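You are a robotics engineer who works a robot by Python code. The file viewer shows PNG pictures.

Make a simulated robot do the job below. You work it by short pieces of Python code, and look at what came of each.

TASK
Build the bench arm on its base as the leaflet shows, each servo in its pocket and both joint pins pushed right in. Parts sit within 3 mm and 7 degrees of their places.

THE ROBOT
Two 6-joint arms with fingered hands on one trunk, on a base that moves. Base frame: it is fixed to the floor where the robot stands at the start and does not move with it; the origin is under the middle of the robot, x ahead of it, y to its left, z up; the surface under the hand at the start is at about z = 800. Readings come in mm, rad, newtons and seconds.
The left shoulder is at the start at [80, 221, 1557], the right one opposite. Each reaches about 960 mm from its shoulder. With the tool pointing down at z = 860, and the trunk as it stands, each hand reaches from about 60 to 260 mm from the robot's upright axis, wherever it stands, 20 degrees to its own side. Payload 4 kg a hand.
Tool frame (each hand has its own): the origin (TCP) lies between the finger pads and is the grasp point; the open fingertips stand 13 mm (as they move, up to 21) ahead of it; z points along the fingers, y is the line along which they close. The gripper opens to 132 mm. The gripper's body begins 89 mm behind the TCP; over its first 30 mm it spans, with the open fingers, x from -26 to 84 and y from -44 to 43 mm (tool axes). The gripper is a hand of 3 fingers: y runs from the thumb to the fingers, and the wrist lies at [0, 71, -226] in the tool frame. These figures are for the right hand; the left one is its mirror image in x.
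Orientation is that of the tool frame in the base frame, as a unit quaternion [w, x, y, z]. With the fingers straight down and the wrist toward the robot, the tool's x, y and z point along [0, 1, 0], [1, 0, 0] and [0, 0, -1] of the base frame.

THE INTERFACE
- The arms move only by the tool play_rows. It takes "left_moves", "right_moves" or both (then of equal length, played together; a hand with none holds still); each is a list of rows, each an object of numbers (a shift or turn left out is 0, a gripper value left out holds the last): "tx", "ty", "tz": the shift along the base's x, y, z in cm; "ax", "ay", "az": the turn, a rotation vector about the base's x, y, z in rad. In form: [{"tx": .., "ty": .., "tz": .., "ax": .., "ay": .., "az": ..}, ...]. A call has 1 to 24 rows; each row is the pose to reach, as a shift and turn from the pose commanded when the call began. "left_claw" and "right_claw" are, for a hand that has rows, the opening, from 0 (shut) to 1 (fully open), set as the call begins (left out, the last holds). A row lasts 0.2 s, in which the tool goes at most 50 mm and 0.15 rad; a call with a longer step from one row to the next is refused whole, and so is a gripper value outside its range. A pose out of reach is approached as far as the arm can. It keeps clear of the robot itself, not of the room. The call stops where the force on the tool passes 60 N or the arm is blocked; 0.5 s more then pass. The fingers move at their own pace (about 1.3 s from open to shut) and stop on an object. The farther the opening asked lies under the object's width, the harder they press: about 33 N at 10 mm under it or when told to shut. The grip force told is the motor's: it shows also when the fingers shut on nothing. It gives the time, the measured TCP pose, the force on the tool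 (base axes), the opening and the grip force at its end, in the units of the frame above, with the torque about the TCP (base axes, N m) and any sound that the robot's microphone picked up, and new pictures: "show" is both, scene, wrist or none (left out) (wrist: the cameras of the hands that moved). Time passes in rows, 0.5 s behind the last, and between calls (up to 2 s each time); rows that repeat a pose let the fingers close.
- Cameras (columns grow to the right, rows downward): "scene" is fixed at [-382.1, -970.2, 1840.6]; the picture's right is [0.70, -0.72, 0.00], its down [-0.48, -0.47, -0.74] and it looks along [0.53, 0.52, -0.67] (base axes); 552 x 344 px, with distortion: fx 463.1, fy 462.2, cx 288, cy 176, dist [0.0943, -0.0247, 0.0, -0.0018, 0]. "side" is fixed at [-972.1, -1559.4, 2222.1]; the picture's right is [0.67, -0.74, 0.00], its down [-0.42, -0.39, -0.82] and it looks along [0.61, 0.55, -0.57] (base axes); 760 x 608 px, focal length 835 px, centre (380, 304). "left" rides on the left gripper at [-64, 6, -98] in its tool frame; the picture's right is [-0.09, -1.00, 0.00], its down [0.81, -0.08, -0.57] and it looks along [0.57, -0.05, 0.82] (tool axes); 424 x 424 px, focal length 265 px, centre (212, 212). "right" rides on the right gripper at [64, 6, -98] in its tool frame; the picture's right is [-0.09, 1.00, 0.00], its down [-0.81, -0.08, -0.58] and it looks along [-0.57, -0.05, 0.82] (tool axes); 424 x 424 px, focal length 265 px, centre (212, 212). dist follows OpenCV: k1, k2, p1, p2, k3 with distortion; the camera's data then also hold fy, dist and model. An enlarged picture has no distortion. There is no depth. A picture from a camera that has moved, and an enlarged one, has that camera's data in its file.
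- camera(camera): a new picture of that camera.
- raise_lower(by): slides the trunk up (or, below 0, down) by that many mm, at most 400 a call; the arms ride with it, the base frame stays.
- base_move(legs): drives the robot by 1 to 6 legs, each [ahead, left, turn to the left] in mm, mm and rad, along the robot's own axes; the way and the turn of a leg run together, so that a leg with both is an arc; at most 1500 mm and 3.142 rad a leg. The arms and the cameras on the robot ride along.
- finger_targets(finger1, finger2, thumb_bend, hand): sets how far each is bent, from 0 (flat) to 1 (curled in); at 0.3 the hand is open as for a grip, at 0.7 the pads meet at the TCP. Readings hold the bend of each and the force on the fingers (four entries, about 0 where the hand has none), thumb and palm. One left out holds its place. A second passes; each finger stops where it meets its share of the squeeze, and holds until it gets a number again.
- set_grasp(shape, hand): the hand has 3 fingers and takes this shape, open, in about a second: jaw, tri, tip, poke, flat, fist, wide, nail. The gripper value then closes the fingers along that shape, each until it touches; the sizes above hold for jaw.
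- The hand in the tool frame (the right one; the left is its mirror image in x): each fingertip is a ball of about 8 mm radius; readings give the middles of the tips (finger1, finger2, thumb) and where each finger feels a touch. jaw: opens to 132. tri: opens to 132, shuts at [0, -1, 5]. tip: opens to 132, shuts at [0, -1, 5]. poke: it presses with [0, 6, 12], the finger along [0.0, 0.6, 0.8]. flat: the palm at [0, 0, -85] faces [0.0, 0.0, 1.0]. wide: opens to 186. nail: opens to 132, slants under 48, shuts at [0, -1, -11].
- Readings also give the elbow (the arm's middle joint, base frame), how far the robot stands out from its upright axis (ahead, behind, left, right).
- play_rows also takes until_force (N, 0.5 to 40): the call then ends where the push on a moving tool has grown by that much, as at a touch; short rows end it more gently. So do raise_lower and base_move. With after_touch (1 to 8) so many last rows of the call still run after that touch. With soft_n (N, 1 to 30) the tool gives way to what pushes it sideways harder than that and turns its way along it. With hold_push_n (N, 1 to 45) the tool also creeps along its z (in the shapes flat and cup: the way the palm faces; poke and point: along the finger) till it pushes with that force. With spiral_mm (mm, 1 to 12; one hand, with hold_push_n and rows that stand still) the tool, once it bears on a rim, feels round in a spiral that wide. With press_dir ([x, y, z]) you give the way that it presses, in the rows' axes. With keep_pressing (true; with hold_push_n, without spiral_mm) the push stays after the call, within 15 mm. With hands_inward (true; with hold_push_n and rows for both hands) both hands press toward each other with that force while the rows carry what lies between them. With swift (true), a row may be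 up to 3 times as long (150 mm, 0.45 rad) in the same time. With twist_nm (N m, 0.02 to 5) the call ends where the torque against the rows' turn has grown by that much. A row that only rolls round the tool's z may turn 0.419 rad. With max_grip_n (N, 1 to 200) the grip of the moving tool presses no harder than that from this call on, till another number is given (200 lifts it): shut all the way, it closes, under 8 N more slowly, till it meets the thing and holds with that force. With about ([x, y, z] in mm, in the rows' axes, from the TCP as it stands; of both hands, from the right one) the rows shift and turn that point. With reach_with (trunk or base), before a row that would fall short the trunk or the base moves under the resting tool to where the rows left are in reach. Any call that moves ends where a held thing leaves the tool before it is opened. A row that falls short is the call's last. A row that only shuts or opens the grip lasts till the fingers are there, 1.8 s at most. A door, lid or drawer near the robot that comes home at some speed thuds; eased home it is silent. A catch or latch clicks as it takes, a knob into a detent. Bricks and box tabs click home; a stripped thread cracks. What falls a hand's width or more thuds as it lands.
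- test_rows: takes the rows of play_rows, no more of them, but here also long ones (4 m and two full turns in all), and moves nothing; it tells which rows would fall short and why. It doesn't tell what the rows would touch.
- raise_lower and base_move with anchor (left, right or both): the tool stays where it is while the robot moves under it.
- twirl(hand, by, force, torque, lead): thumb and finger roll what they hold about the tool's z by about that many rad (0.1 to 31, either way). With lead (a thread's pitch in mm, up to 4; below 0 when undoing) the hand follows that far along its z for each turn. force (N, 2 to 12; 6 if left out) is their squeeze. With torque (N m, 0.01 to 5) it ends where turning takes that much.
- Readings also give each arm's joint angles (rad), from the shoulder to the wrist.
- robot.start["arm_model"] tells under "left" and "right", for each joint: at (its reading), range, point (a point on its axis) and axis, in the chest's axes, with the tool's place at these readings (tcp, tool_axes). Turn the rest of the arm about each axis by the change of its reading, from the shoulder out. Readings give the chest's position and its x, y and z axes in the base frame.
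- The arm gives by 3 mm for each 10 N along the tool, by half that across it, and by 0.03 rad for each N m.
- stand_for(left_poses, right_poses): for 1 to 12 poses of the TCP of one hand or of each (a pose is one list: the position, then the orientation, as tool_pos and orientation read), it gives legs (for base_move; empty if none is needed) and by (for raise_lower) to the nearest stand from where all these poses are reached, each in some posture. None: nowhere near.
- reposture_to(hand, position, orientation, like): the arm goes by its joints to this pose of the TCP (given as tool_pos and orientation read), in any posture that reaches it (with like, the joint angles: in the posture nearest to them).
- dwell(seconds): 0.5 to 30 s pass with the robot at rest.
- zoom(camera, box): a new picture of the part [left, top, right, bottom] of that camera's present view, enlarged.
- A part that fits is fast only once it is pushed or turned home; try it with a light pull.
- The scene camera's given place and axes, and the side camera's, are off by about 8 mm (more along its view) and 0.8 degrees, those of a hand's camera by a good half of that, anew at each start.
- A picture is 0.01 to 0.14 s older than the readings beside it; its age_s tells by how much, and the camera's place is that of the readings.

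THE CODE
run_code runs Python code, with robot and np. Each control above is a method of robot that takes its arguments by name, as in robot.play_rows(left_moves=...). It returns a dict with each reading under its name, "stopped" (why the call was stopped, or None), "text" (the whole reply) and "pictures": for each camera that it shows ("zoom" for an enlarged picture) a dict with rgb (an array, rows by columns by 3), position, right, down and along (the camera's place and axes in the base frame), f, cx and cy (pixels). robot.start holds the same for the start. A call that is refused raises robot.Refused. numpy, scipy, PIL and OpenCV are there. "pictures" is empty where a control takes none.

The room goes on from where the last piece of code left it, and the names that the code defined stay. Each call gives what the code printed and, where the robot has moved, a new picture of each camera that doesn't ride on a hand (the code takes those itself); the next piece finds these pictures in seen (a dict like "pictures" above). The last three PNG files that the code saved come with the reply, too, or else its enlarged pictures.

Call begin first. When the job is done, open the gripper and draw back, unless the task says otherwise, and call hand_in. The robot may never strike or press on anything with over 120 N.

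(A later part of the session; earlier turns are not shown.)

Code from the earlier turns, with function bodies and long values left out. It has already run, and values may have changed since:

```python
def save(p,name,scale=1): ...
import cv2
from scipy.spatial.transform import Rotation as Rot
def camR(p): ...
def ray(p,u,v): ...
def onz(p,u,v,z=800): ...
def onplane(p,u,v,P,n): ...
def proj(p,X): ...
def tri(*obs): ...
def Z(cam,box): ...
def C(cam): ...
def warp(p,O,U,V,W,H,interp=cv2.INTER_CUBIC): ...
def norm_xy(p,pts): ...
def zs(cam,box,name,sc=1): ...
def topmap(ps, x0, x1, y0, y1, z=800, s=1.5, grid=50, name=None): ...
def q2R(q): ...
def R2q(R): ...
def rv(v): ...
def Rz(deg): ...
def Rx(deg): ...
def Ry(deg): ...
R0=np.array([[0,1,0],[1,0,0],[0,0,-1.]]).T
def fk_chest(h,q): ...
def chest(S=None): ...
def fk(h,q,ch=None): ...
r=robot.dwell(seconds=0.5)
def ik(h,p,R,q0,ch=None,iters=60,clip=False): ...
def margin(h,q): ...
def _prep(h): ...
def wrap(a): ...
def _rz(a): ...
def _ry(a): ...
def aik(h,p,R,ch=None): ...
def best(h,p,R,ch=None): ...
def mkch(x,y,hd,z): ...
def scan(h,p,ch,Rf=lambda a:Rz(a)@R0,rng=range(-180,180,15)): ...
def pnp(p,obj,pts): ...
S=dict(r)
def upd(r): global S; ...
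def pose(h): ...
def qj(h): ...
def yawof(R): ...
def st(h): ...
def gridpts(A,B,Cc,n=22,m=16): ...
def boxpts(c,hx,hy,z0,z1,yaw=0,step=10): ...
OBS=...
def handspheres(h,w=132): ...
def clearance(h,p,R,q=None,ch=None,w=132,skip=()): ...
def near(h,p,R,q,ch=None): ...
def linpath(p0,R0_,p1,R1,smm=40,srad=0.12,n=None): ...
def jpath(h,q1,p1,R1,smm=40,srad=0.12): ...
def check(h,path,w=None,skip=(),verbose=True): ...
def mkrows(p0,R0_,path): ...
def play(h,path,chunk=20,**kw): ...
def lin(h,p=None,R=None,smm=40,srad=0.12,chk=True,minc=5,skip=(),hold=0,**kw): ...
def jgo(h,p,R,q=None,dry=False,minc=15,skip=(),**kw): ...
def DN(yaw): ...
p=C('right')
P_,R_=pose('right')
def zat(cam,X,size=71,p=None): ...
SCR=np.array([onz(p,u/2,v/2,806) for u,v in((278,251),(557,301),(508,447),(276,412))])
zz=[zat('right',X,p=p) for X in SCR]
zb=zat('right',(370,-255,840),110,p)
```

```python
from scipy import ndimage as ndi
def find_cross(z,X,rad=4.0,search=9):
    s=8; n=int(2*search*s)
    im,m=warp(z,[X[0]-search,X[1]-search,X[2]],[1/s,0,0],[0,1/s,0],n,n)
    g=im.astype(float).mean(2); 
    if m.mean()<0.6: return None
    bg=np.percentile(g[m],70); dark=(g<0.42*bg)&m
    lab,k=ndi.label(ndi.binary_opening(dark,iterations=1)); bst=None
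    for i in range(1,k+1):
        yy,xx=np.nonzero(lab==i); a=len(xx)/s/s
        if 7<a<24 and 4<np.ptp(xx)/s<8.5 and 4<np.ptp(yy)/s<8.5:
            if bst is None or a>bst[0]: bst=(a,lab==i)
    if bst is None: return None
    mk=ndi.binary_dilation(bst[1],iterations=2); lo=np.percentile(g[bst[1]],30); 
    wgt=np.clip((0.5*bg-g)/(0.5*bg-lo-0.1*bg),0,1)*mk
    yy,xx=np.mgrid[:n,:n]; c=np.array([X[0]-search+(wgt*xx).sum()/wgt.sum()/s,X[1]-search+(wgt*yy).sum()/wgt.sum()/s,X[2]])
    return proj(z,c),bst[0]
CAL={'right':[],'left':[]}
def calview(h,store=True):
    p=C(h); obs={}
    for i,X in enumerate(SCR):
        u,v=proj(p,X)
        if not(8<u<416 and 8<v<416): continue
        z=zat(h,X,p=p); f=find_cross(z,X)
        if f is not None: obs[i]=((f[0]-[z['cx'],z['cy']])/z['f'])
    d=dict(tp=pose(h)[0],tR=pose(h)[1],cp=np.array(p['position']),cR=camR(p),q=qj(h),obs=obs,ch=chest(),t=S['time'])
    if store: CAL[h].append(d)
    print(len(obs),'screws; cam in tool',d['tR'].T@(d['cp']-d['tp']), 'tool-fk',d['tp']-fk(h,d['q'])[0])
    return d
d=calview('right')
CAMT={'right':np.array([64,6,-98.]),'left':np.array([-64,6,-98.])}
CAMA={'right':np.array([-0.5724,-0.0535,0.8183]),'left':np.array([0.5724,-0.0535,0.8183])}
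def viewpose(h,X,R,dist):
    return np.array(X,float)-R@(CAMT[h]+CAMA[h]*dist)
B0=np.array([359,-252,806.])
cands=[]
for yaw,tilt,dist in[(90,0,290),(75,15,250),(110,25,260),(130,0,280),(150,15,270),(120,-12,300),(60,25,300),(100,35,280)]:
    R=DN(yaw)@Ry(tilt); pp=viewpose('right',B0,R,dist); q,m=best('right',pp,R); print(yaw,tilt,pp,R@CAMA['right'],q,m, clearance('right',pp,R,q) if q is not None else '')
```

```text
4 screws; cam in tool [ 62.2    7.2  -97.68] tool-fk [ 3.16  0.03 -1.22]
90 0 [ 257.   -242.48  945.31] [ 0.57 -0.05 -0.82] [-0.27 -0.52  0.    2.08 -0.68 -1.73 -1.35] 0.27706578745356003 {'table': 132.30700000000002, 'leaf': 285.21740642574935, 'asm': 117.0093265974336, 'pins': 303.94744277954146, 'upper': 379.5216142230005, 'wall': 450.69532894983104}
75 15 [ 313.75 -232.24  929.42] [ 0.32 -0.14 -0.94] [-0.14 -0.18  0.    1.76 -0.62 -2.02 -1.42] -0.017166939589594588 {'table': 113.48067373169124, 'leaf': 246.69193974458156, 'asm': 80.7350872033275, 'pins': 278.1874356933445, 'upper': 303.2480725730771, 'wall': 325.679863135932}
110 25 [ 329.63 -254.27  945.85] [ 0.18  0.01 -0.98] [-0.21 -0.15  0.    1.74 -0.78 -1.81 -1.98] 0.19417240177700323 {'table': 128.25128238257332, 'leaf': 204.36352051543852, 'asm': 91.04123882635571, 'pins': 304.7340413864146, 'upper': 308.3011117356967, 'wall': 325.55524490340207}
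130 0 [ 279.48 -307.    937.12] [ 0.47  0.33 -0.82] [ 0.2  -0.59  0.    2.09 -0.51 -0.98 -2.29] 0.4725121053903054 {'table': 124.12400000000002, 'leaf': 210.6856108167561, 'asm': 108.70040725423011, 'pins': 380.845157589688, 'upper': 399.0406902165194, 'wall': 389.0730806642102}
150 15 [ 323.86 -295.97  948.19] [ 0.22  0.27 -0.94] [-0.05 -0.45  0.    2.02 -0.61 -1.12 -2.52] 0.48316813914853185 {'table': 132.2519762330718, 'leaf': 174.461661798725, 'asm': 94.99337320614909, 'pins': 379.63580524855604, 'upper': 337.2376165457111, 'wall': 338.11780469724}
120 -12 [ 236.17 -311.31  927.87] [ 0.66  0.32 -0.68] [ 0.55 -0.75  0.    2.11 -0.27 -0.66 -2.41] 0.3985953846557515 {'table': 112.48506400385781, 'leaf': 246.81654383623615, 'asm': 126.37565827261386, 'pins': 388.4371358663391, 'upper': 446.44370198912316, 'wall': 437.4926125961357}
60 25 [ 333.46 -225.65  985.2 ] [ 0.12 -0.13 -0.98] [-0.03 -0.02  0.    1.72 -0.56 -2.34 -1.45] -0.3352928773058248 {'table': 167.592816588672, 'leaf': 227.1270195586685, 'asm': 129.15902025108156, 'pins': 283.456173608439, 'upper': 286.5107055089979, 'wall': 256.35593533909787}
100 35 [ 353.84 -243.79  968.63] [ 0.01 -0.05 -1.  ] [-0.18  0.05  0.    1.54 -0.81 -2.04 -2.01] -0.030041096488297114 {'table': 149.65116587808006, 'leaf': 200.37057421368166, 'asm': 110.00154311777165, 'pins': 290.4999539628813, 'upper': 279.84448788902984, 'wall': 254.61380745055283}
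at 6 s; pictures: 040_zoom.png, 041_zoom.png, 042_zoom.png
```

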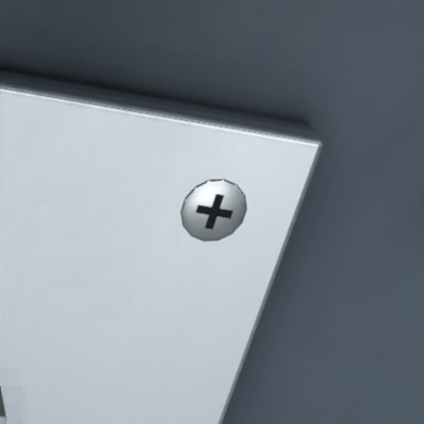

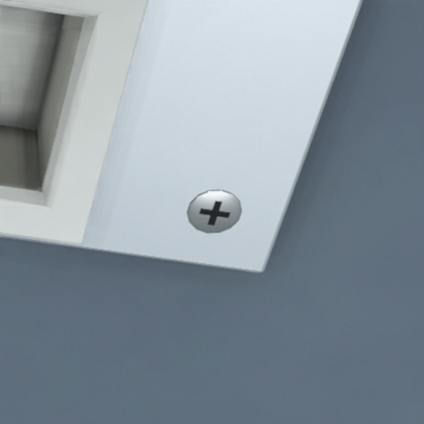

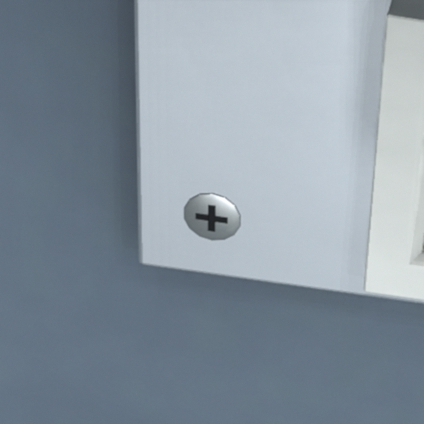

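```python
ims=[]
for yaw,tilt,dist in[(90,0,290),(110,25,260),(150,15,270),(130,0,280),(120,-12,300),(65,-5,280),(85,12,240),(115,35,300)]:
    R=DN(yaw)@Ry(tilt); pp=viewpose('right',B0,R,dist)
    try:
        jgo('right',pp,R)
    except Exception as e:
        print('skip',e); continue
    upd(robot.dwell(seconds=0.6))
    print('err',pose('right')[0]-pp, np.degrees(Rot.from_matrix(pose('right')[1]@R.T).as_rotvec()))
    calview('right'); ims.append(C('right')['rgb'])
while len(ims)<8: ims.append(ims[0]*0)
save(np.vstack([np.hstack(ims[:4]),np.hstack(ims[4:8])]),'a.png')
```

```text
path n 2 margin 0.28 jump 0.09 qend [-0.27 -0.52  0.    2.08 -0.68 -1.73 -1.35] {'table': 131, 'leaf': 280, 'asm': 112, 'pins': 301, 'upper': 373, 'wall': 445}
err [2.1  0.88 0.69] [ 0.    0.11 -0.11]
4 screws; cam in tool [ 62.11   6.88 -97.58] tool-fk [ 2.33 -0.61 -0.87]
path n 6 margin 0.20 jump 0.13 qend [-0.2  -0.15  0.    1.74 -0.78 -1.81 -1.99] {'table': 118, 'leaf': 204, 'asm': 86, 'pins': 298, 'upper': 308, 'wall': 325}
err [-0.43 -1.73  1.05] [0.06 0.12 0.04]
4 screws; cam in tool [ 63.21   6.85 -98.81] tool-fk [ 1.74  0.67 -2.41]
path n 7 margin 0.30 jump 0.11 qend [-0.06 -0.45  0.    2.02 -0.61 -1.12 -2.52] {'table': 121, 'leaf': 174, 'asm': 83, 'pins': 317, 'upper': 314, 'wall': 332}
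err [0.54 1.37 0.11] [ 0.01 -0.4   0.05]
4 screws; cam in tool [ 61.88   4.35 -97.36] tool-fk [ 3.25  0.48 -0.76]
path n 4 margin 0.47 jump 0.07 qend [ 0.2  -0.6   0.    2.09 -0.51 -0.97 -2.29] {'table': 123, 'leaf': 183, 'asm': 95, 'pins': 380, 'upper': 352, 'wall': 350}
err [ 0.52 -0.2   0.38] [0.24 0.33 0.24]
3 screws; cam in tool [ 62.78   7.03 -96.85] tool-fk [ 3.94 -0.22 -0.64]
path n 3 margin 0.40 jump 0.14 qend [ 0.56 -0.75  0.    2.11 -0.26 -0.66 -2.43] {'table': 112, 'leaf': 223, 'asm': 112, 'pins': 385, 'upper': 418, 'wall': 409}
err [36.03  3.01  6.43] [-5.78  8.75  9.  ]
3 screws; cam in tool [ 62.79   6.04 -97.99] tool-fk [ 2.78 -0.81 -1.09]
skip no ik
path n 8 margin 0.14 jump 0.13 qend [-0.16 -0.24  0.    1.79 -0.66 -1.87 -1.49] {'table': 87, 'leaf': 211, 'asm': 68, 'pins': 285, 'upper': 318, 'wall': 352}
err [ 2.02 -0.19  0.5 ] [-0.06  0.3  -0.07]
4 screws; cam in tool [ 63.97   7.09 -98.14] tool-fk [ 3.59 -0.19 -2.54]
path n 7 margin 0.06 jump 0.12 qend [-0.26 -0.03  0.    1.68 -0.87 -1.95 -2.19] {'table': 109, 'leaf': 206, 'asm': 74, 'pins': 284, 'upper': 295, 'wall': 289}
err [-0.35  0.43 -0.1 ] [ 0.2  -0.27  0.02]
4 screws; cam in tool [ 61.83   7.08 -99.  ] tool-fk [ 3.   -1.29 -2.47]
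at 21 s; pictures: scene, side, a.png
```

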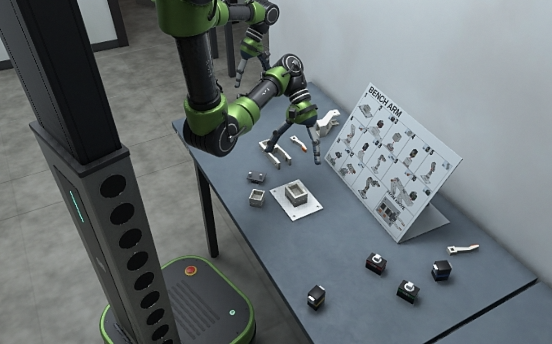

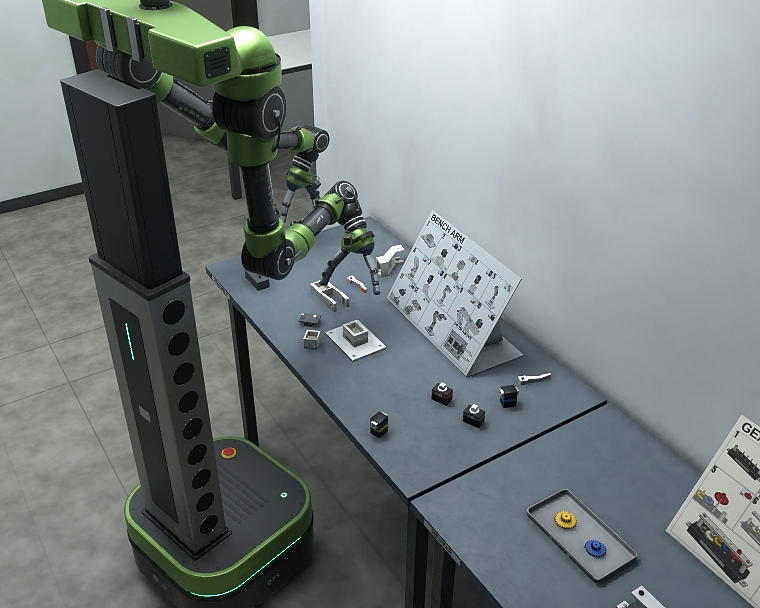

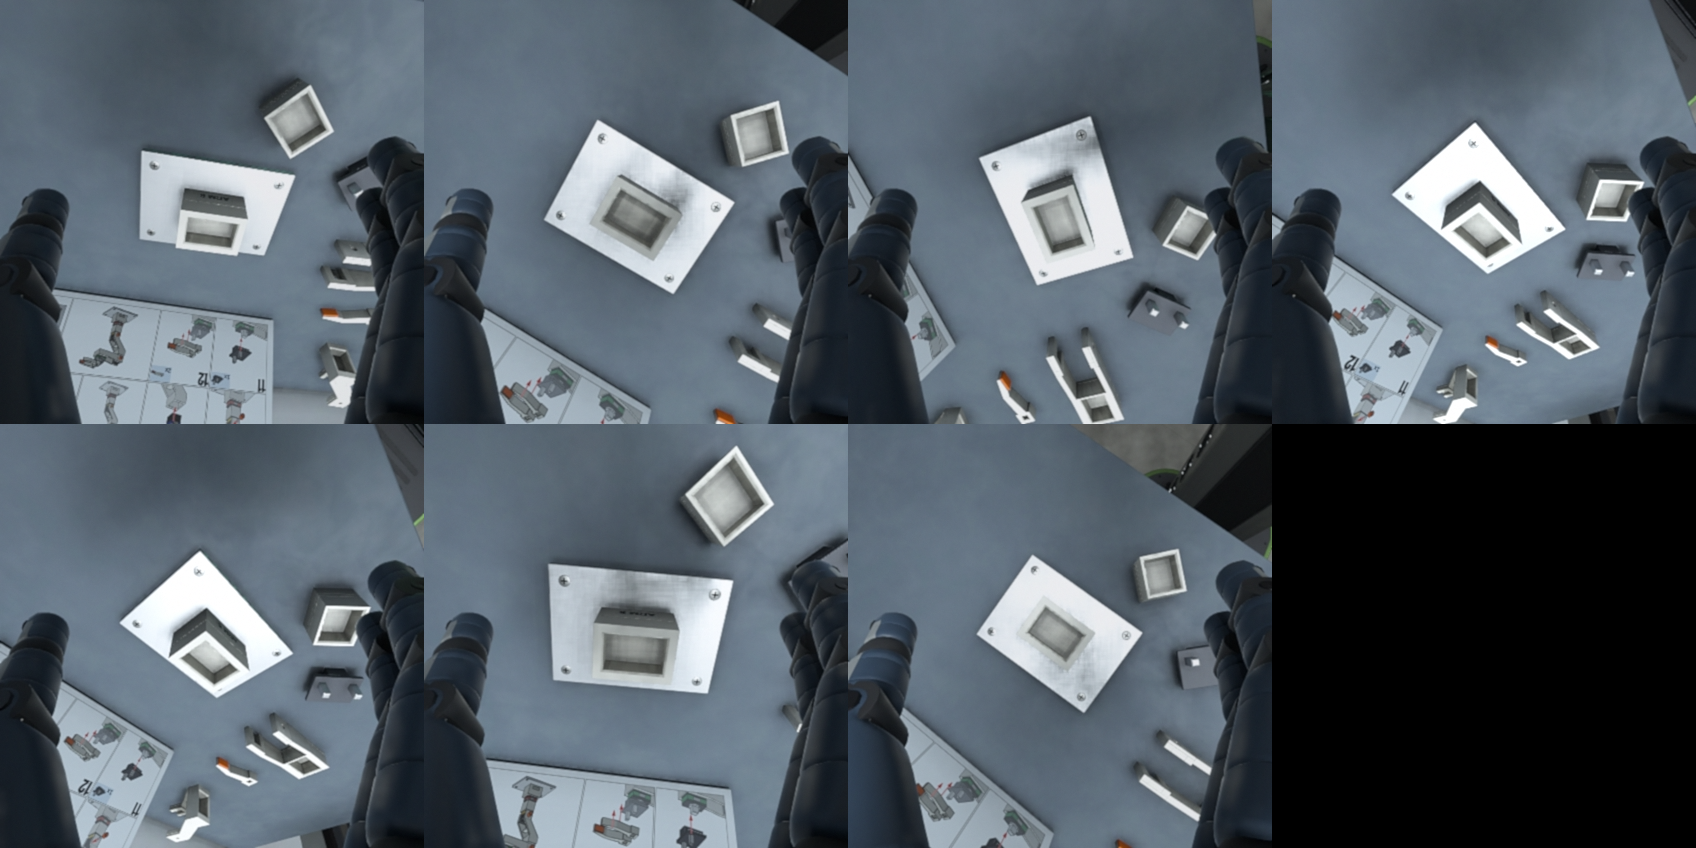

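```python
from scipy.optimize import least_squares
def orth(M): u,_,vt=np.linalg.svd(M); return u@vt
def calib(D,src='cam',fitf=False,X0=None):
    CR=orth(np.mean([d['cR']@d['tR'] for d in D],0)); CP=np.mean([d['tR'].T@(d['cp']-d['tp']) for d in D],0)
    def res(x):
        X=x[7:].reshape(4,3) if X0 is None else X0; out=[]
        for d in D:
            cR,cp=(orth(d['cR']),d['cp']) if src=='cam' else (CR@d['tR'].T,d['tp']+d['tR']@CP)
            Rr=rv(x[3:6])@cR; pp=cp+cR.T@x[:3]
            for i,o in d['obs'].items():
                c=Rr@(X[i]-pp); out+=list((c[:2]/c[2]*(1+x[6]*fitf)-o)*c[2])
        return np.array(out)
    s=least_squares(res,np.r_[np.zeros(7),SCR.ravel()] if X0 is None else np.zeros(7),x_scale=np.r_[[1]*3,[.004]*4,[1]*(12 if X0 is None else 0)])
    r_=res(s.x); cov=np.linalg.pinv(s.jac.T@s.jac)*(r_**2).sum()/(len(r_)-len(s.x))
    print(src,'rms',np.sqrt((r_**2).mean()),'t',s.x[:3],'r',np.degrees(s.x[3:6]),'f',s.x[6],'sd',np.sqrt(np.diag(cov))[:3], np.sqrt(np.diag(cov))[7:10])
    return s.x,r_
for src in('cam','tool'):
    x,r_=calib(CAL['right'],src); print(x[7:].reshape(4,3)); print(r_)
x,r_=calib(CAL['right'],'cam',True)
for d in CAL['right']: print(np.degrees(Rot.from_matrix(orth(d['cR']@d['tR'])@orth(CAL['right'][0]['cR']@CAL['right'][0]['tR']).T).as_rotvec()))
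```

```text
cam rms 0.4935295213320564 t [ 0.35 -0.16  4.29] r [ 0.11 -0.04 -0.28] f 36.82425968500789 sd [1.48 1.68 2.58] [0.78 0.78 0.94]
[[ 302.34 -299.26  808.18]
 [ 335.36 -179.76  808.79]
 [ 416.22 -202.27  809.38]
 [ 383.27 -321.6   807.94]]
[-0.03 -0.02  0.14  0.13 -0.15  0.46 -0.2  -0.02 -0.02 -0.63  0.31 -0.72  0.15 -0.25 -0.04 -0.56 -0.47  0.74 -0.69  0.42 -0.62  0.38 -0.19  0.55
  0.68 -0.89  0.9  -0.61  0.54 -0.08  0.51 -0.71 -0.29 -0.2  -0.45 -0.03 -0.59 -0.02 -0.23  1.3  -0.73  1.15 -0.27  1.27  0.28 -0.3   0.16 -0.44
  0.15 -0.32  0.41 -0.55  0.2  -0.01  0.22 -0.04  0.04  0.03  0.27 -0.05]
tool rms 0.4168892666661104 t [-1.78 -4.17  7.3 ] r [ 0.84 -0.46  0.47] f 22.094285245151504 sd [1.23 1.38 2.18] [0.66 0.66 0.78]
[[ 302.77 -299.78  808.95]
 [ 333.24 -182.17  810.78]
 [ 413.02 -202.82  811.1 ]
 [ 382.38 -320.48  809.72]]
[ 0.12 -0.02  0.44  0.42  0.12  0.3  -0.06 -0.1  -0.46  0.1  -0.52  0.37 -0.62  0.02 -0.51 -0.14 -0.48  0.75 -0.15  0.38 -0.04  0.58 -0.36  0.95
 -0.37 -0.34 -0.18 -0.81 -0.1  -0.39 -0.32 -0.12  0.59 -0.31  0.3  -0.39  0.49 -0.22 -0.02  0.62 -0.35  0.41 -0.01  0.52 -0.27 -0.71  0.44 -0.56
  0.24 -0.29 -0.28 -0.51  0.62  0.09  0.48 -0.25  0.6  -0.26  0.66 -0.08]
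cam rms 0.4922490072614465 t [ 0.38 -0.23  6.21] r [ 0.12 -0.04 -0.27] f -0.009905697551850924 sd [1.48 1.69 4.89] [0.84 0.81 0.96]
[0. 0. 0.]
[ 0.05  0.02 -0.  ]
[ 0.13 -0.06  0.05]
[-0.06 -0.11  0.01]
[ 0.03 -0.06 -0.04]
[-0.23 -0.16 -0.09]
[ 0.11 -0.01 -0.06]
[ 0.   -0.07 -0.06]
at 21 s; pictures: none, as the robot has not moved
```

```python
def pnp_scr(d,X):
    idx=list(d['obs']); 
    def res(x):
        Rr=rv(x[3:])@orth(d['cR']); c=(X[idx]-(d['cp']+x[:3]))@Rr.T
        return ((c[:,:2]/c[:,2:]-np.array([d['obs'][i] for i in idx]))*c[:,2:]).ravel()
    s=least_squares(res,np.zeros(6),x_scale=[1,1,1,.004,.004,.004]); return d['cp']+s.x[:3],rv(s.x[3:])@orth(d['cR']),s.fun
for k in range(3):
    upd(robot.play_rows(right_moves=[{}])); p=C('right'); print('still',S['right_tool_pos'],S['right_orientation'],p['position'],qj('right').round(3).tolist())
for k in range(4):
    upd(robot.play_rows(left_moves=[{'tz':0.3*(-1)**k*-1}])); p=C('right'); print('left moves',S['right_tool_pos'],S['right_orientation'],p['position'],qj('right').round(3).tolist())
for k in range(6):
    upd(robot.play_rows(right_moves=[{'tz':0.3},{},{}])); p=C('right'); print('updown',S['right_tool_pos'],S['right_orientation'],p['position'],qj('right').round(3).tolist())
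print(S['_last']['text'])
```

```text
still [351.0, -244.0, 988.6] [-0.291, -0.207, 0.932, -0.064] [ 352.9 -235.5 1105.1] [-0.264, -0.038, 0.0, 1.705, -0.867, -1.957, -2.189]
still [350.9, -244.0, 988.5] [-0.291, -0.207, 0.932, -0.064] [ 352.9 -235.5 1105.1] [-0.264, -0.038, 0.0, 1.705, -0.867, -1.957, -2.189]
still [350.9, -244.0, 988.5] [-0.291, -0.207, 0.932, -0.064] [ 352.9 -235.5 1105.1] [-0.264, -0.038, 0.0, 1.705, -0.867, -1.957, -2.189]
left moves [350.9, -244.0, 988.6] [-0.291, -0.207, 0.932, -0.064] [ 352.9 -235.5 1105.1] [-0.264, -0.038, 0.0, 1.705, -0.867, -1.957, -2.189]
left moves [351.0, -244.0, 988.5] [-0.291, -0.207, 0.932, -0.064] [ 353.  -235.5 1105.1] [-0.264, -0.038, 0.0, 1.705, -0.867, -1.957, -2.189]
left moves [351.0, -244.0, 988.5] [-0.291, -0.207, 0.932, -0.064] [ 353.  -235.5 1105.1] [-0.264, -0.038, 0.0, 1.705, -0.867, -1.957, -2.189]
left moves [351.0, -244.0, 988.5] [-0.291, -0.207, 0.932, -0.064] [ 353.  -235.5 1105.1] [-0.264, -0.038, 0.0, 1.705, -0.867, -1.957, -2.189]
updown [350.3, -243.4, 988.4] [-0.291, -0.207, 0.932, -0.064] [ 351.7 -237.4 1105.2] [-0.262, -0.04, 0.0, 1.709, -0.869, -1.957, -2.19]
updown [351.1, -244.1, 989.5] [-0.291, -0.207, 0.932, -0.064] [ 352.  -235.9 1105.8] [-0.262, -0.04, 0.0, 1.709, -0.869, -1.958, -2.194]
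updown [351.7, -243.7, 990.1] [-0.291, -0.206, 0.932, -0.064] [ 352.1 -236.7 1106.6] [-0.262, -0.04, 0.0, 1.71, -0.869, -1.958, -2.192]
updown [350.5, -242.2, 988.5] [-0.291, -0.207, 0.932, -0.064] [ 351.5 -235.3 1105.3] [-0.264, -0.04, 0.0, 1.709, -0.869, -1.958, -2.19]
updown [352.2, -243.3, 988.6] [-0.291, -0.207, 0.932, -0.064] [ 351.4 -236.7 1105.5] [-0.262, -0.04, 0.0, 1.709, -0.869, -1.957, -2.192]
updown [351.7, -243.2, 988.2] [-0.291, -0.207, 0.932, -0.064] [ 351.  -236.5 1105.1] [-0.262, -0.04, 0.0, 1.709, -0.869, -1.957, -2.19]
time: 30.3
left_tool_pos: [600.8, 220.8, 941.3]
left_orientation: [-0.001, 0.707, 0.707, -0.001]
left_wrist_force: [0.3, 0.2, -0.1]
left_wrist_torque: [0.0, 0.0, -0.01]
left_gripper_width: 132.0
left_gripper_force: 0.0
left_shape: jaw
left_bend: [0.3, 0.3, 0.3]
left_finger forces: [0.0, 0.0, 0.0, 0.1, 0.0, 0.1]
left_fingertips: [[-12.2, 73.3, 4.7], [12.4, 74.7, 4.8], [0.7, -74.6, 3.5]]
left_joint angles: [0.0, 0.688, 0.0, 0.63, 0.0, -2.016, 0.0]
left_elbow: [344.1, 221.5, 1293.7]
right_tool_pos: [351.7, -243.2, 988.2]
right_orientation: [-0.291, -0.207, 0.932, -0.064]
right_wrist_force: [0.5, 0.8, -0.6]
right_wrist_torque: [0.01, 0.05, 0.02]
right_gripper_width: 131.9
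right_gripper_force: 0.0
right_shape: jaw
right_bend: [0.3, 0.3, 0.3]
right_finger forces: [0.0, 0.0, 0.0, 0.0, 0.0, 0.0]
right_fingertips: [[12.3, 73.4, 5.3], [-12.1, 74.5, 5.4], [1.0, -74.6, 4.5]]
right_joint angles: [-0.262, -0.04, 0.0, 1.709, -0.869, -1.957, -2.19]
right_elbow: [103.5, -214.9, 1180.6]
right joints allow a turn about the tool's z of: [0.0, -0.873]
trunk travel left (down, up): [-809.0, 31.0]
robot x, y, heading: [0.1, -2.2, 0.0]
stands out: [726.0, 290.0, 293.0, 327.0]
chest position: [4.2, 0.1, 1558.4]
chest axes: [[1.0, 0.0, -0.0026], [0.0, 1.0, -0.0001], [0.0026, 0.0001, 1.0]]
at 30 s; pictures: scene, side
```

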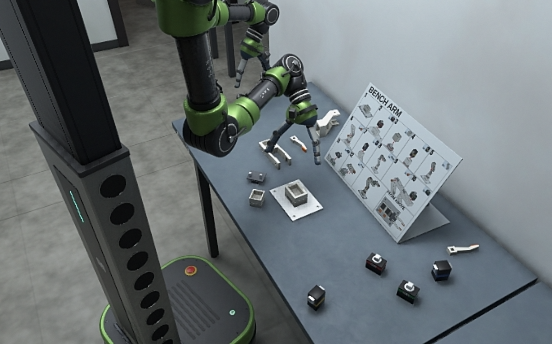

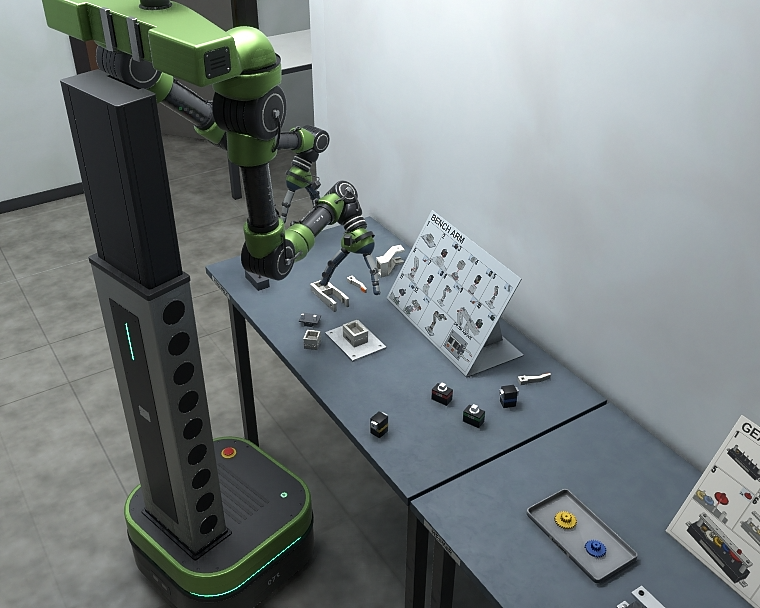

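```python
ims=[]
for shape in('jaw','tri','tip'):
    upd(robot.set_grasp(shape=shape,hand='right'))
    for c in(0.5,0.3,0.15):
        upd(robot.play_rows(right_moves=[{}],right_claw=c)); print(shape,c,S['right_gripper_width'],S['right_fingertips'],S['right_bend'],S['right_gripper_force'])
        if c==0.3: ims.append(C('right')['rgb']); z=zat('side',pose('right')[0]+[0,0,40],110); ims.append(cv2.resize(z['rgb'],(530,424)))
upd(robot.set_grasp(shape='jaw',hand='right'))
save(np.vstack([np.hstack(ims[0:2]),np.hstack(ims[2:4]),np.hstack(ims[4:6])]),'a.png')
```

```text
jaw 0.5 65.5 [[11.4, 42.0, 5.4], [-12.1, 41.1, 5.0], [0.4, -42.1, 3.5]] [0.5, 0.5, 0.5] 0.1
jaw 0.3 35.6 [[12.5, 23.9, 3.7], [-11.5, 24.4, 4.1], [-0.2, -21.9, 2.5]] [0.61, 0.61, 0.6] 0.0
jaw 0.15 19.0 [[12.6, 18.1, 5.5], [-12.1, 17.4, 4.7], [0.3, -18.1, 4.6]] [0.64, 0.64, 0.64] 0.1
tri 0.5 65.0 [[12.2, 41.0, 5.5], [-12.6, 40.7, 5.5], [-0.3, -41.1, 4.1]] [0.5, 0.5, 0.5] 0.1
tri 0.3 39.5 [[12.2, 26.3, 5.0], [-12.0, 27.5, 4.4], [0.0, -28.4, 3.7]] [0.59, 0.59, 0.58] 0.0
tri 0.15 20.1 [[12.3, 17.5, 5.1], [-12.3, 18.3, 4.7], [0.0, -17.4, 4.3]] [0.64, 0.64, 0.64] 0.1
tip 0.5 65.2 [[12.0, 40.8, 5.3], [-11.8, 40.8, 4.4], [-0.4, -42.0, 3.6]] [0.5, 0.5, 0.5] 0.0
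tip 0.3 39.2 [[12.9, 27.0, 6.1], [-12.1, 26.6, 5.0], [0.5, -27.8, 3.6]] [0.59, 0.59, 0.58] 0.1
tip 0.15 18.2 [[12.3, 13.5, 3.8], [-11.9, 14.2, 4.4], [-0.3, -15.9, 3.3]] [0.67, 0.67, 0.65] 0.0
at 47 s; pictures: scene, side, a.png
```

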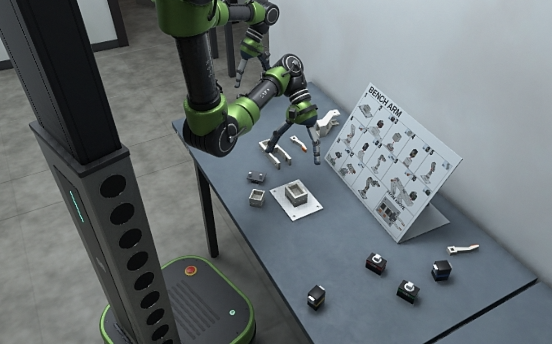

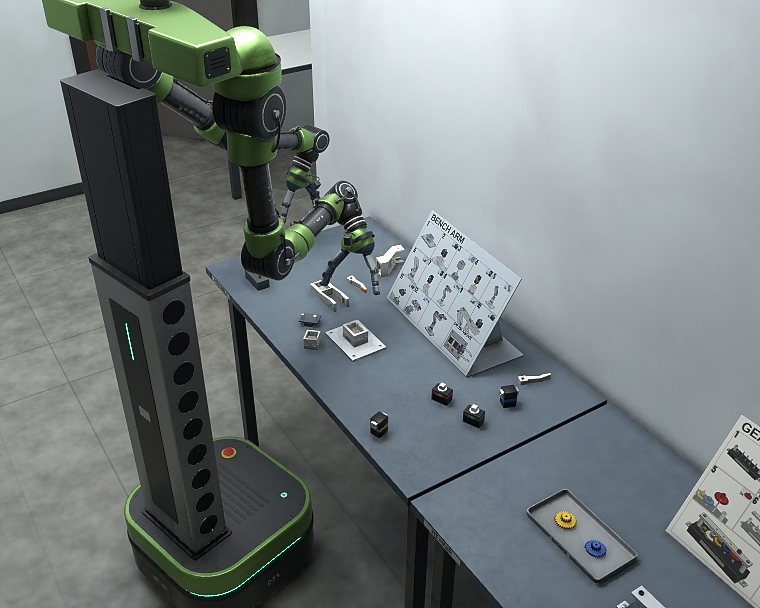

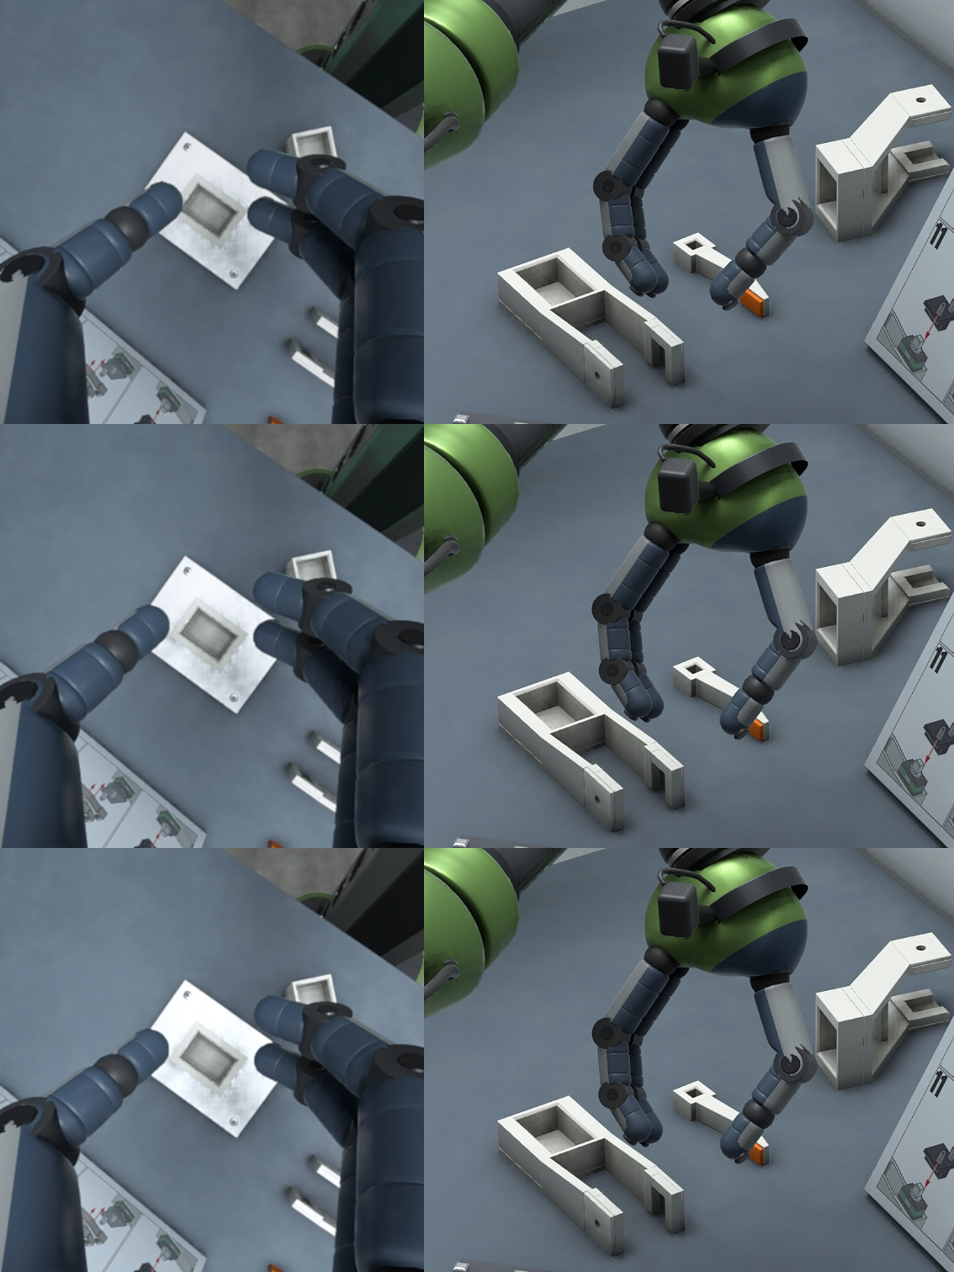

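```python
pth=jgo('left',(380,260,1000),DN(-120),dry=True); print(np.array([p for p,R in pth])[::3].round().tolist())
t=robot.test_rows(left_moves=mkrows(*pose('left'),pth[:24])); print({k:v for k,v in t.items()})
R=DN(120)@Ry(-12); pp=viewpose('right',B0,R,300); pth=jgo('right',pp,R,dry=True)
t=robot.test_rows(right_moves=mkrows(*pose('right'),pth[:24])); print({k:v for k,v in t.items()})
```

```text
path n 20 margin 0.05 jump 0.10 qend [-0.08 -0.3   0.    2.09 -0.63 -1.46 -2.05] {'table': 75, 'leaf': 323, 'asm': 377, 'pins': 68, 'upper': 169, 'wall': 161}
[[601.0, 217.0, 933.0], [592.0, 206.0, 916.0], [570.0, 198.0, 911.0], [535.0, 197.0, 915.0], [492.0, 204.0, 928.0], [444.0, 222.0, 951.0], [395.0, 250.0, 986.0]]
{'stopped': None, 'text': 'every row is in reach\nleft fingertips at the last pose, as now bent (base frame): [[331.0, 202.0, 997.0], [352.0, 190.0, 997.0], [416.0, 325.0, 997.0]]', 'every row is in reach': '', 'left fingertips at the last pose, as now bent (base frame)': [[331.0, 202.0, 997.0], [352.0, 190.0, 997.0], [416.0, 325.0, 997.0]], 'pictures': {}}
path n 9 margin 0.20 jump 0.17 qend [ 0.56 -0.76  0.    2.11 -0.26 -0.65 -2.43] {'table': 82, 'leaf': 188, 'asm': 96, 'pins': 325, 'upper': 305, 'wall': 303}
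{'stopped': None, 'text': "right hand would fall short: row 6, 7, 8, 9 (row 6: the arm would meet the robot's body; short by 7.0 mm and 0.07 rad; no clear posture reaches the last pose from here; it does with the base 100.0 mm ahead and 0.0 to the left; it does with the tool turned by [-0.227, -0.122, -0.052] rad about the base axes; with reach_with the robot looks for a place from which the rows are in reach)\nright fingertips at the last pose, as now bent (base frame): [[190.0, -254.0, 920.0], [211.0, -242.0, 925.0], [274.0, -376.0, 925.0]]", 'right hand would fall short': "row 6, 7, 8, 9 (row 6: the arm would meet the robot's body; short by 7.0 mm and 0.07 rad; no clear posture reaches the last pose from here; it does with the base 100.0 mm ahead and 0.0 to the left; it does with the tool turned by [-0.227, -0.122, -0.052] rad about the base axes; with reach_with the robot looks for a place from which the rows are in reach)", 'right fingertips at the last pose, as now bent (base frame)': [[190.0, -254.0, 920.0], [211.0, -242.0, 925.0], [274.0, -376.0, 925.0]], 'pictures': {}}
at 47 s; pictures: scene, side
```

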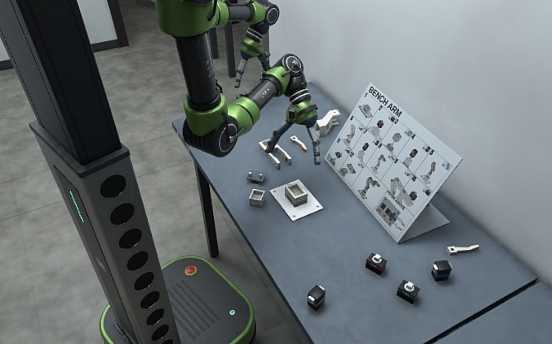

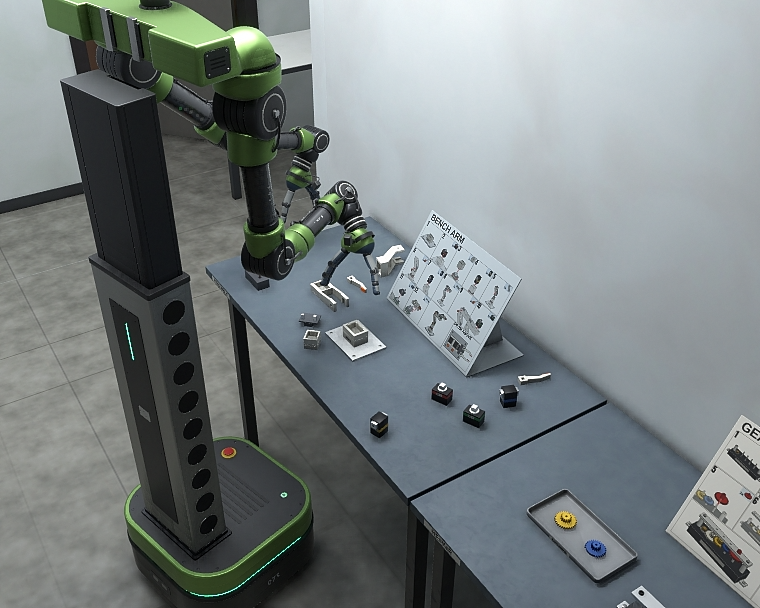

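```python
def tst(h,path):
    idx=sorted(set(np.linspace(0,len(path)-1,min(24,len(path))).round().astype(int)))
    t=robot.test_rows(**{h+'_moves':mkrows(*pose(h),[path[i] for i in idx])})
    return None if 'every row is in reach' in t['text'] else t['text']
def extra(r):
    skip=('tool_pos','orientation','wrist_force','wrist_torque','gripper_width','gripper_force','_shape','_bend','fingertips','joint angles','_elbow','trunk travel','robot x, y','stands out','chest ','time:','finger forces','joints allow','mean force')
    L=[l for l in r['text'].split('\n') if not any(k in l.split(':')[0]+':' for k in skip)]
    if L: print('   >>',' | '.join(L))
def play(h,path,chunk=20,test=True,**kw):
    if test:
        t=tst(h,path)
        if t: raise Exception(t)
    for i in range(0,len(path),chunk):
        p0,R0_=pose(h) if i==0 else path[i-1]
        r=upd(robot.play_rows(**{h+'_moves':mkrows(p0,R0_,path[i:i+chunk])},**kw)); extra(r)
        if r['stopped'] or 'short' in r['text']: print('STOPPED',r['stopped']); return r
    return r
jgo('left',(380,260,1000),DN(-120)); st('left')
jgo('right',(330,-300,990),DN(125)); st('right')
print(S['right_elbow'],S['left_elbow'],S['stands out'])
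```

```text
path n 20 margin 0.05 jump 0.10 qend [-0.08 -0.3   0.    2.09 -0.63 -1.46 -2.05] {'table': 75, 'leaf': 323, 'asm': 377, 'pins': 68, 'upper': 169, 'wall': 161}
left pos [ 379.6  259.  1002.7] yaw -119.9 z [-0.002, -0.001, -1.0] F [0.1, -0.1, 0.1] T [-0.01, -0.01, 0.01] w 132.0 gf 0.1 q [-0.09 -0.3   0.    2.11 -0.62 -1.48 -2.05] stop None chestz 1556.1
path n 6 margin 0.18 jump 0.13 qend [ 0.1  -0.45  0.    2.17 -0.54 -1.26 -2.23] {'table': 151, 'leaf': 189, 'asm': 113, 'pins': 319, 'upper': 307, 'wall': 304}
right pos [ 329.9 -299.1  991.2] yaw 125.0 z [-0.003, 0.001, -1.0] F [0.2, 0.6, -0.2] T [-0.01, -0.02, -0.02] w 131.5 gf 0.0 q [ 0.1  -0.46  0.    2.18 -0.53 -1.26 -2.24] stop None chestz 1556.7
[-52.3, -206.8, 1205.2] [2.6, 224.7, 1192.3] [430.0, 290.0, 339.0, 376.0]
at 54 s; pictures: scene, side
```

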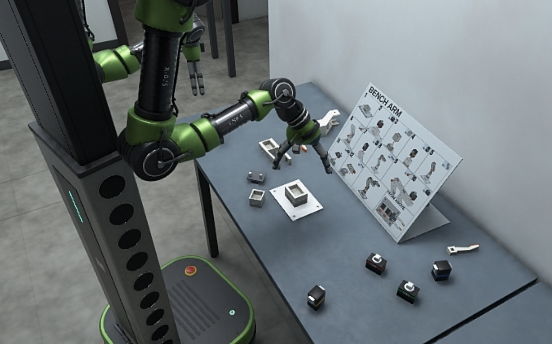

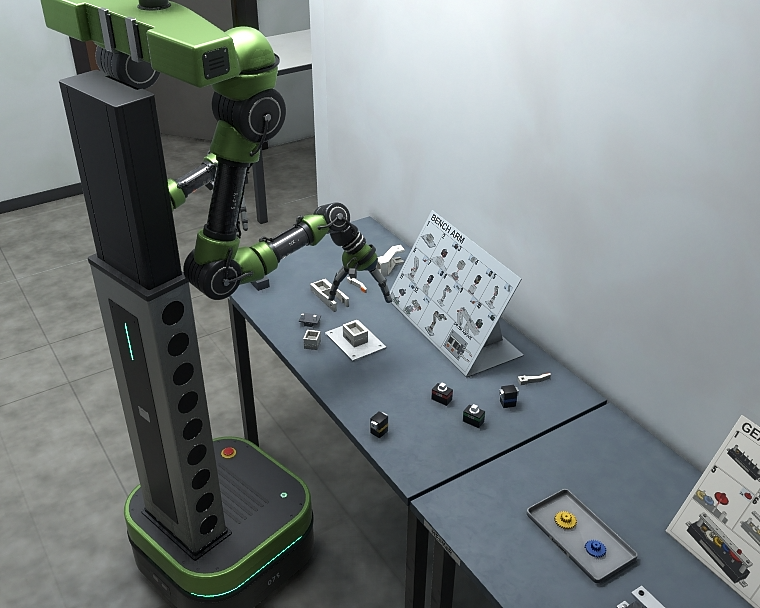

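```python
def rob():
    c,Rc=chest(); hd=np.degrees(np.arctan2(Rc[1,0],Rc[0,0])); o=c[:2]-(Rz(hd)@[5,0,0])[:2]; return o,hd
def drive(x,y,hd=None):
    o,h0=rob(); d=Rz(-h0)@[x-o[0],y-o[1],0]; legs=[]
    if np.linalg.norm(d)>3: legs.append([float(d[0]),float(d[1]),0.])
    if hd is not None and abs(hd-h0)>0.5: legs.append([0.,0.,float(np.radians(hd-h0))])
    r=upd(robot.base_move(legs=legs)); extra(r); print('robot',rob(),S['robot x, y, heading'],r['stopped'])
drive(-56,-141,-15.3); st('right'); st('left')
for yaw,tilt,dist in[(110,25,260),(150,15,270),(90,0,270)]:
    R=DN(yaw)@Ry(tilt); pp=viewpose('right',B0,R,dist)
    try: jgo('right',pp,R)
    except Exception as e: print('skip',e); continue
    upd(robot.dwell(seconds=0.6)); calview('right')
x,r_=calib(CAL['right'][:8],'cam'); X=x[7:].reshape(4,3)
for d in CAL['right']:
    if len(d['obs'])==4:
        cp,cR,f=pnp_scr(d,X); print(cp-d['cp'], np.degrees(Rot.from_matrix(cR.T@orth(d['cR'])).as_rotvec()),np.abs(f).max())
save(C('right'),'a.png')
```

```text
robot (array([ -55.23, -144.5 ]), np.float64(-15.111898397388016)) [-52.1, -142.7, -0.264] None
right pos [ 187.5 -520.6  991.7] yaw 109.9 z [-0.002, -0.0, -1.0] F [0.1, 0.4, -0.1] T [0.01, -0.02, -0.02] w 131.5 gf 0.0 q [ 0.1  -0.47  0.    2.18 -0.54 -1.26 -2.24] stop None chestz 1557.5
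left pos [ 381.8    5.7 1001.8] yaw -135.0 z [-0.006, 0.002, -1.0] F [-0.3, -1.0, -0.9] T [0.0, -0.01, 0.01] w 132.0 gf 0.0 q [-0.09 -0.3   0.    2.1  -0.62 -1.48 -2.05] stop None chestz 1557.5
path n 10 margin 0.07 jump 0.12 qend [-0.74  0.3   0.    1.2  -0.69 -1.93 -1.71] {'table': 106, 'leaf': 177, 'asm': 76, 'pins': 304, 'upper': 308, 'wall': 320}
4 screws; cam in tool [ 63.98   5.29 -98.54] tool-fk [ 2.9   0.32 -2.46]
path n 7 margin 0.15 jump 0.09 qend [-0.74 -0.04  0.    1.67 -0.72 -1.43 -2.21] {'table': 119, 'leaf': 174, 'asm': 79, 'pins': 313, 'upper': 312, 'wall': 333}
4 screws; cam in tool [ 62.51   5.58 -95.55] tool-fk [ 2.85  0.53 -1.13]
path n 10 margin 0.04 jump 0.11 qend [-0.86 -0.04  0.    1.64 -0.62 -1.97 -1.11] {'table': 115, 'leaf': 183, 'asm': 79, 'pins': 299, 'upper': 344, 'wall': 349}
4 screws; cam in tool [ 63.09   7.43 -98.  ] tool-fk [ 4.09 -0.38 -1.24]
cam rms 0.4935295213320564 t [ 0.35 -0.16  4.29] r [ 0.11 -0.04 -0.28] f 36.82425968500789 sd [1.48 1.68 2.58] [0.78 0.78 0.94]
[ 1.77 -0.26 -3.47] [ 0.31 -0.27 -0.3 ] 0.10086718170939007
[ 0.97 -0.01 -3.79] [ 0.25 -0.28 -0.2 ] 0.11560516568944751
[ 1.08 -1.27 -4.98] [ 0.38 -0.14 -0.2 ] 0.06608337330757104
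[-3.08  0.26 -4.52] [ 0.33 -0.57 -0.24] 0.06530775759901773
[ 1.   -1.09 -4.48] [ 0.43 -0.22 -0.16] 0.07333711364382245
[ 0.1  -2.18 -4.18] [ 0.54 -0.04 -0.3 ] 0.035769874990865425
[ 0.26 -0.06 -4.31] [ 0.44 -0.29 -0.19] 0.07783741450159155
[-2.09  1.07 -3.28] [ 0.36 -0.55 -0.31] 0.0716983368024796
[ 0.99 -0.4  -3.92] [ 0.33 -0.25 -0.24] 0.1263825062189905
at 65 s; pictures: scene, side, a.png
```

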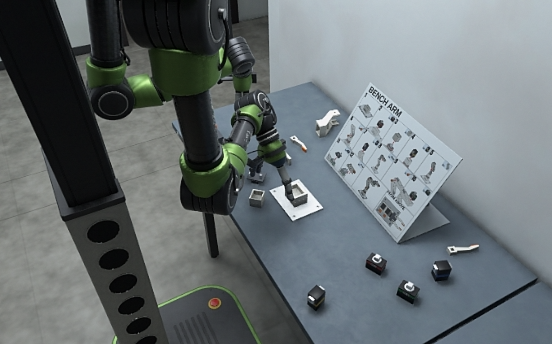

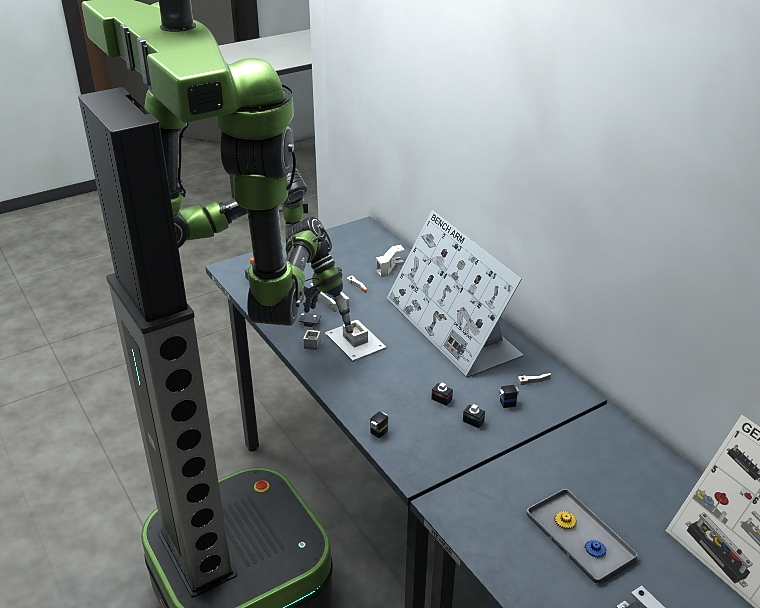

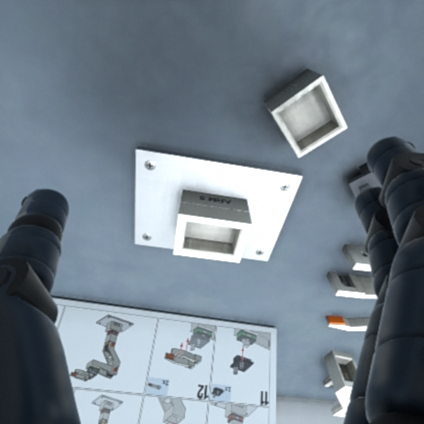

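```python
jgo('right',(230,-520,990),DN(105))
ims=[]
for yaw,tilt,dist in[(-135,0,280),(-150,-25,260),(-170,-12,270),(-140,-35,300),(-125,-12,250),(170,-5,290),(-150,8,300)]:
    R=DN(yaw)@Ry(tilt); pp=viewpose('left',B0,R,dist)
    try: jgo('left',pp,R)
    except Exception as e: print('skip',yaw,str(e)[:200]); continue
    upd(robot.dwell(seconds=0.6)); calview('left'); ims.append(C('left')['rgb'])
while len(ims)<8: ims.append(ims[0]*0)
save(np.vstack([np.hstack(ims[:4]),np.hstack(ims[4:8])]),'a.png')
```

```text
path n 9 margin 0.13 jump 0.14 qend [ 0.02 -0.33  0.    2.08 -0.6  -1.38 -2.11] {'table': 114, 'leaf': 218, 'asm': 95, 'pins': 332, 'upper': 365, 'wall': 390}
path n 7 margin 0.21 jump 0.12 qend [-0.81 -0.15  0.    1.78 -0.69 -1.8  -1.39] {'table': 124, 'leaf': 252, 'asm': 107, 'pins': 132, 'upper': 245, 'wall': 388}
4 screws; cam in tool [-64.29   5.67 -98.16] tool-fk [ 2.86 -0.64 -0.46]
path n 5 margin 0.16 jump 0.11 qend [-0.75  0.24  0.    1.29 -0.75 -1.85 -1.86] {'table': 112, 'leaf': 200, 'asm': 85, 'pins': 265, 'upper': 259, 'wall': 334}
4 screws; cam in tool [-65.24   7.2  -97.77] tool-fk [3.28 0.36 0.14]
path n 4 margin 0.25 jump 0.10 qend [-0.71 -0.07  0.    1.71 -0.72 -1.5  -2.07] {'table': 124, 'leaf': 192, 'asm': 87, 'pins': 291, 'upper': 244, 'wall': 343}
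4 screws; cam in tool [-64.58   5.9  -97.65] tool-fk [ 3.62 -1.23 -1.44]
skip -140 no ik
path n 8 margin 0.05 jump 0.10 qend [-0.73  0.12  0.    1.44 -0.62 -1.96 -1.38] {'table': 111, 'leaf': 199, 'asm': 79, 'pins': 278, 'upper': 250, 'wall': 358}
4 screws; cam in tool [-64.55   5.55 -97.03] tool-fk [ 4.35 -0.94 -0.73]
path n 11 margin 0.12 jump 0.10 qend [-0.52 -0.21  0.    1.88 -0.49 -1.14 -2.48] {'table': 100, 'leaf': 178, 'asm': 72, 'pins': 262, 'upper': 223, 'wall': 328}
4 screws; cam in tool [-63.26   5.88 -99.66] tool-fk [ 3.82 -0.45 -3.09]
path n 7 margin 0.57 jump 0.14 qend [-0.72 -0.38  0.    1.96 -0.7  -1.43 -1.53] {'table': 122, 'leaf': 191, 'asm': 105, 'pins': 227, 'upper': 234, 'wall': 346}
3 screws; cam in tool [-64.96   6.33 -97.44] tool-fk [ 2.96 -0.91 -3.12]
at 83 s; pictures: scene, side, a.png
```

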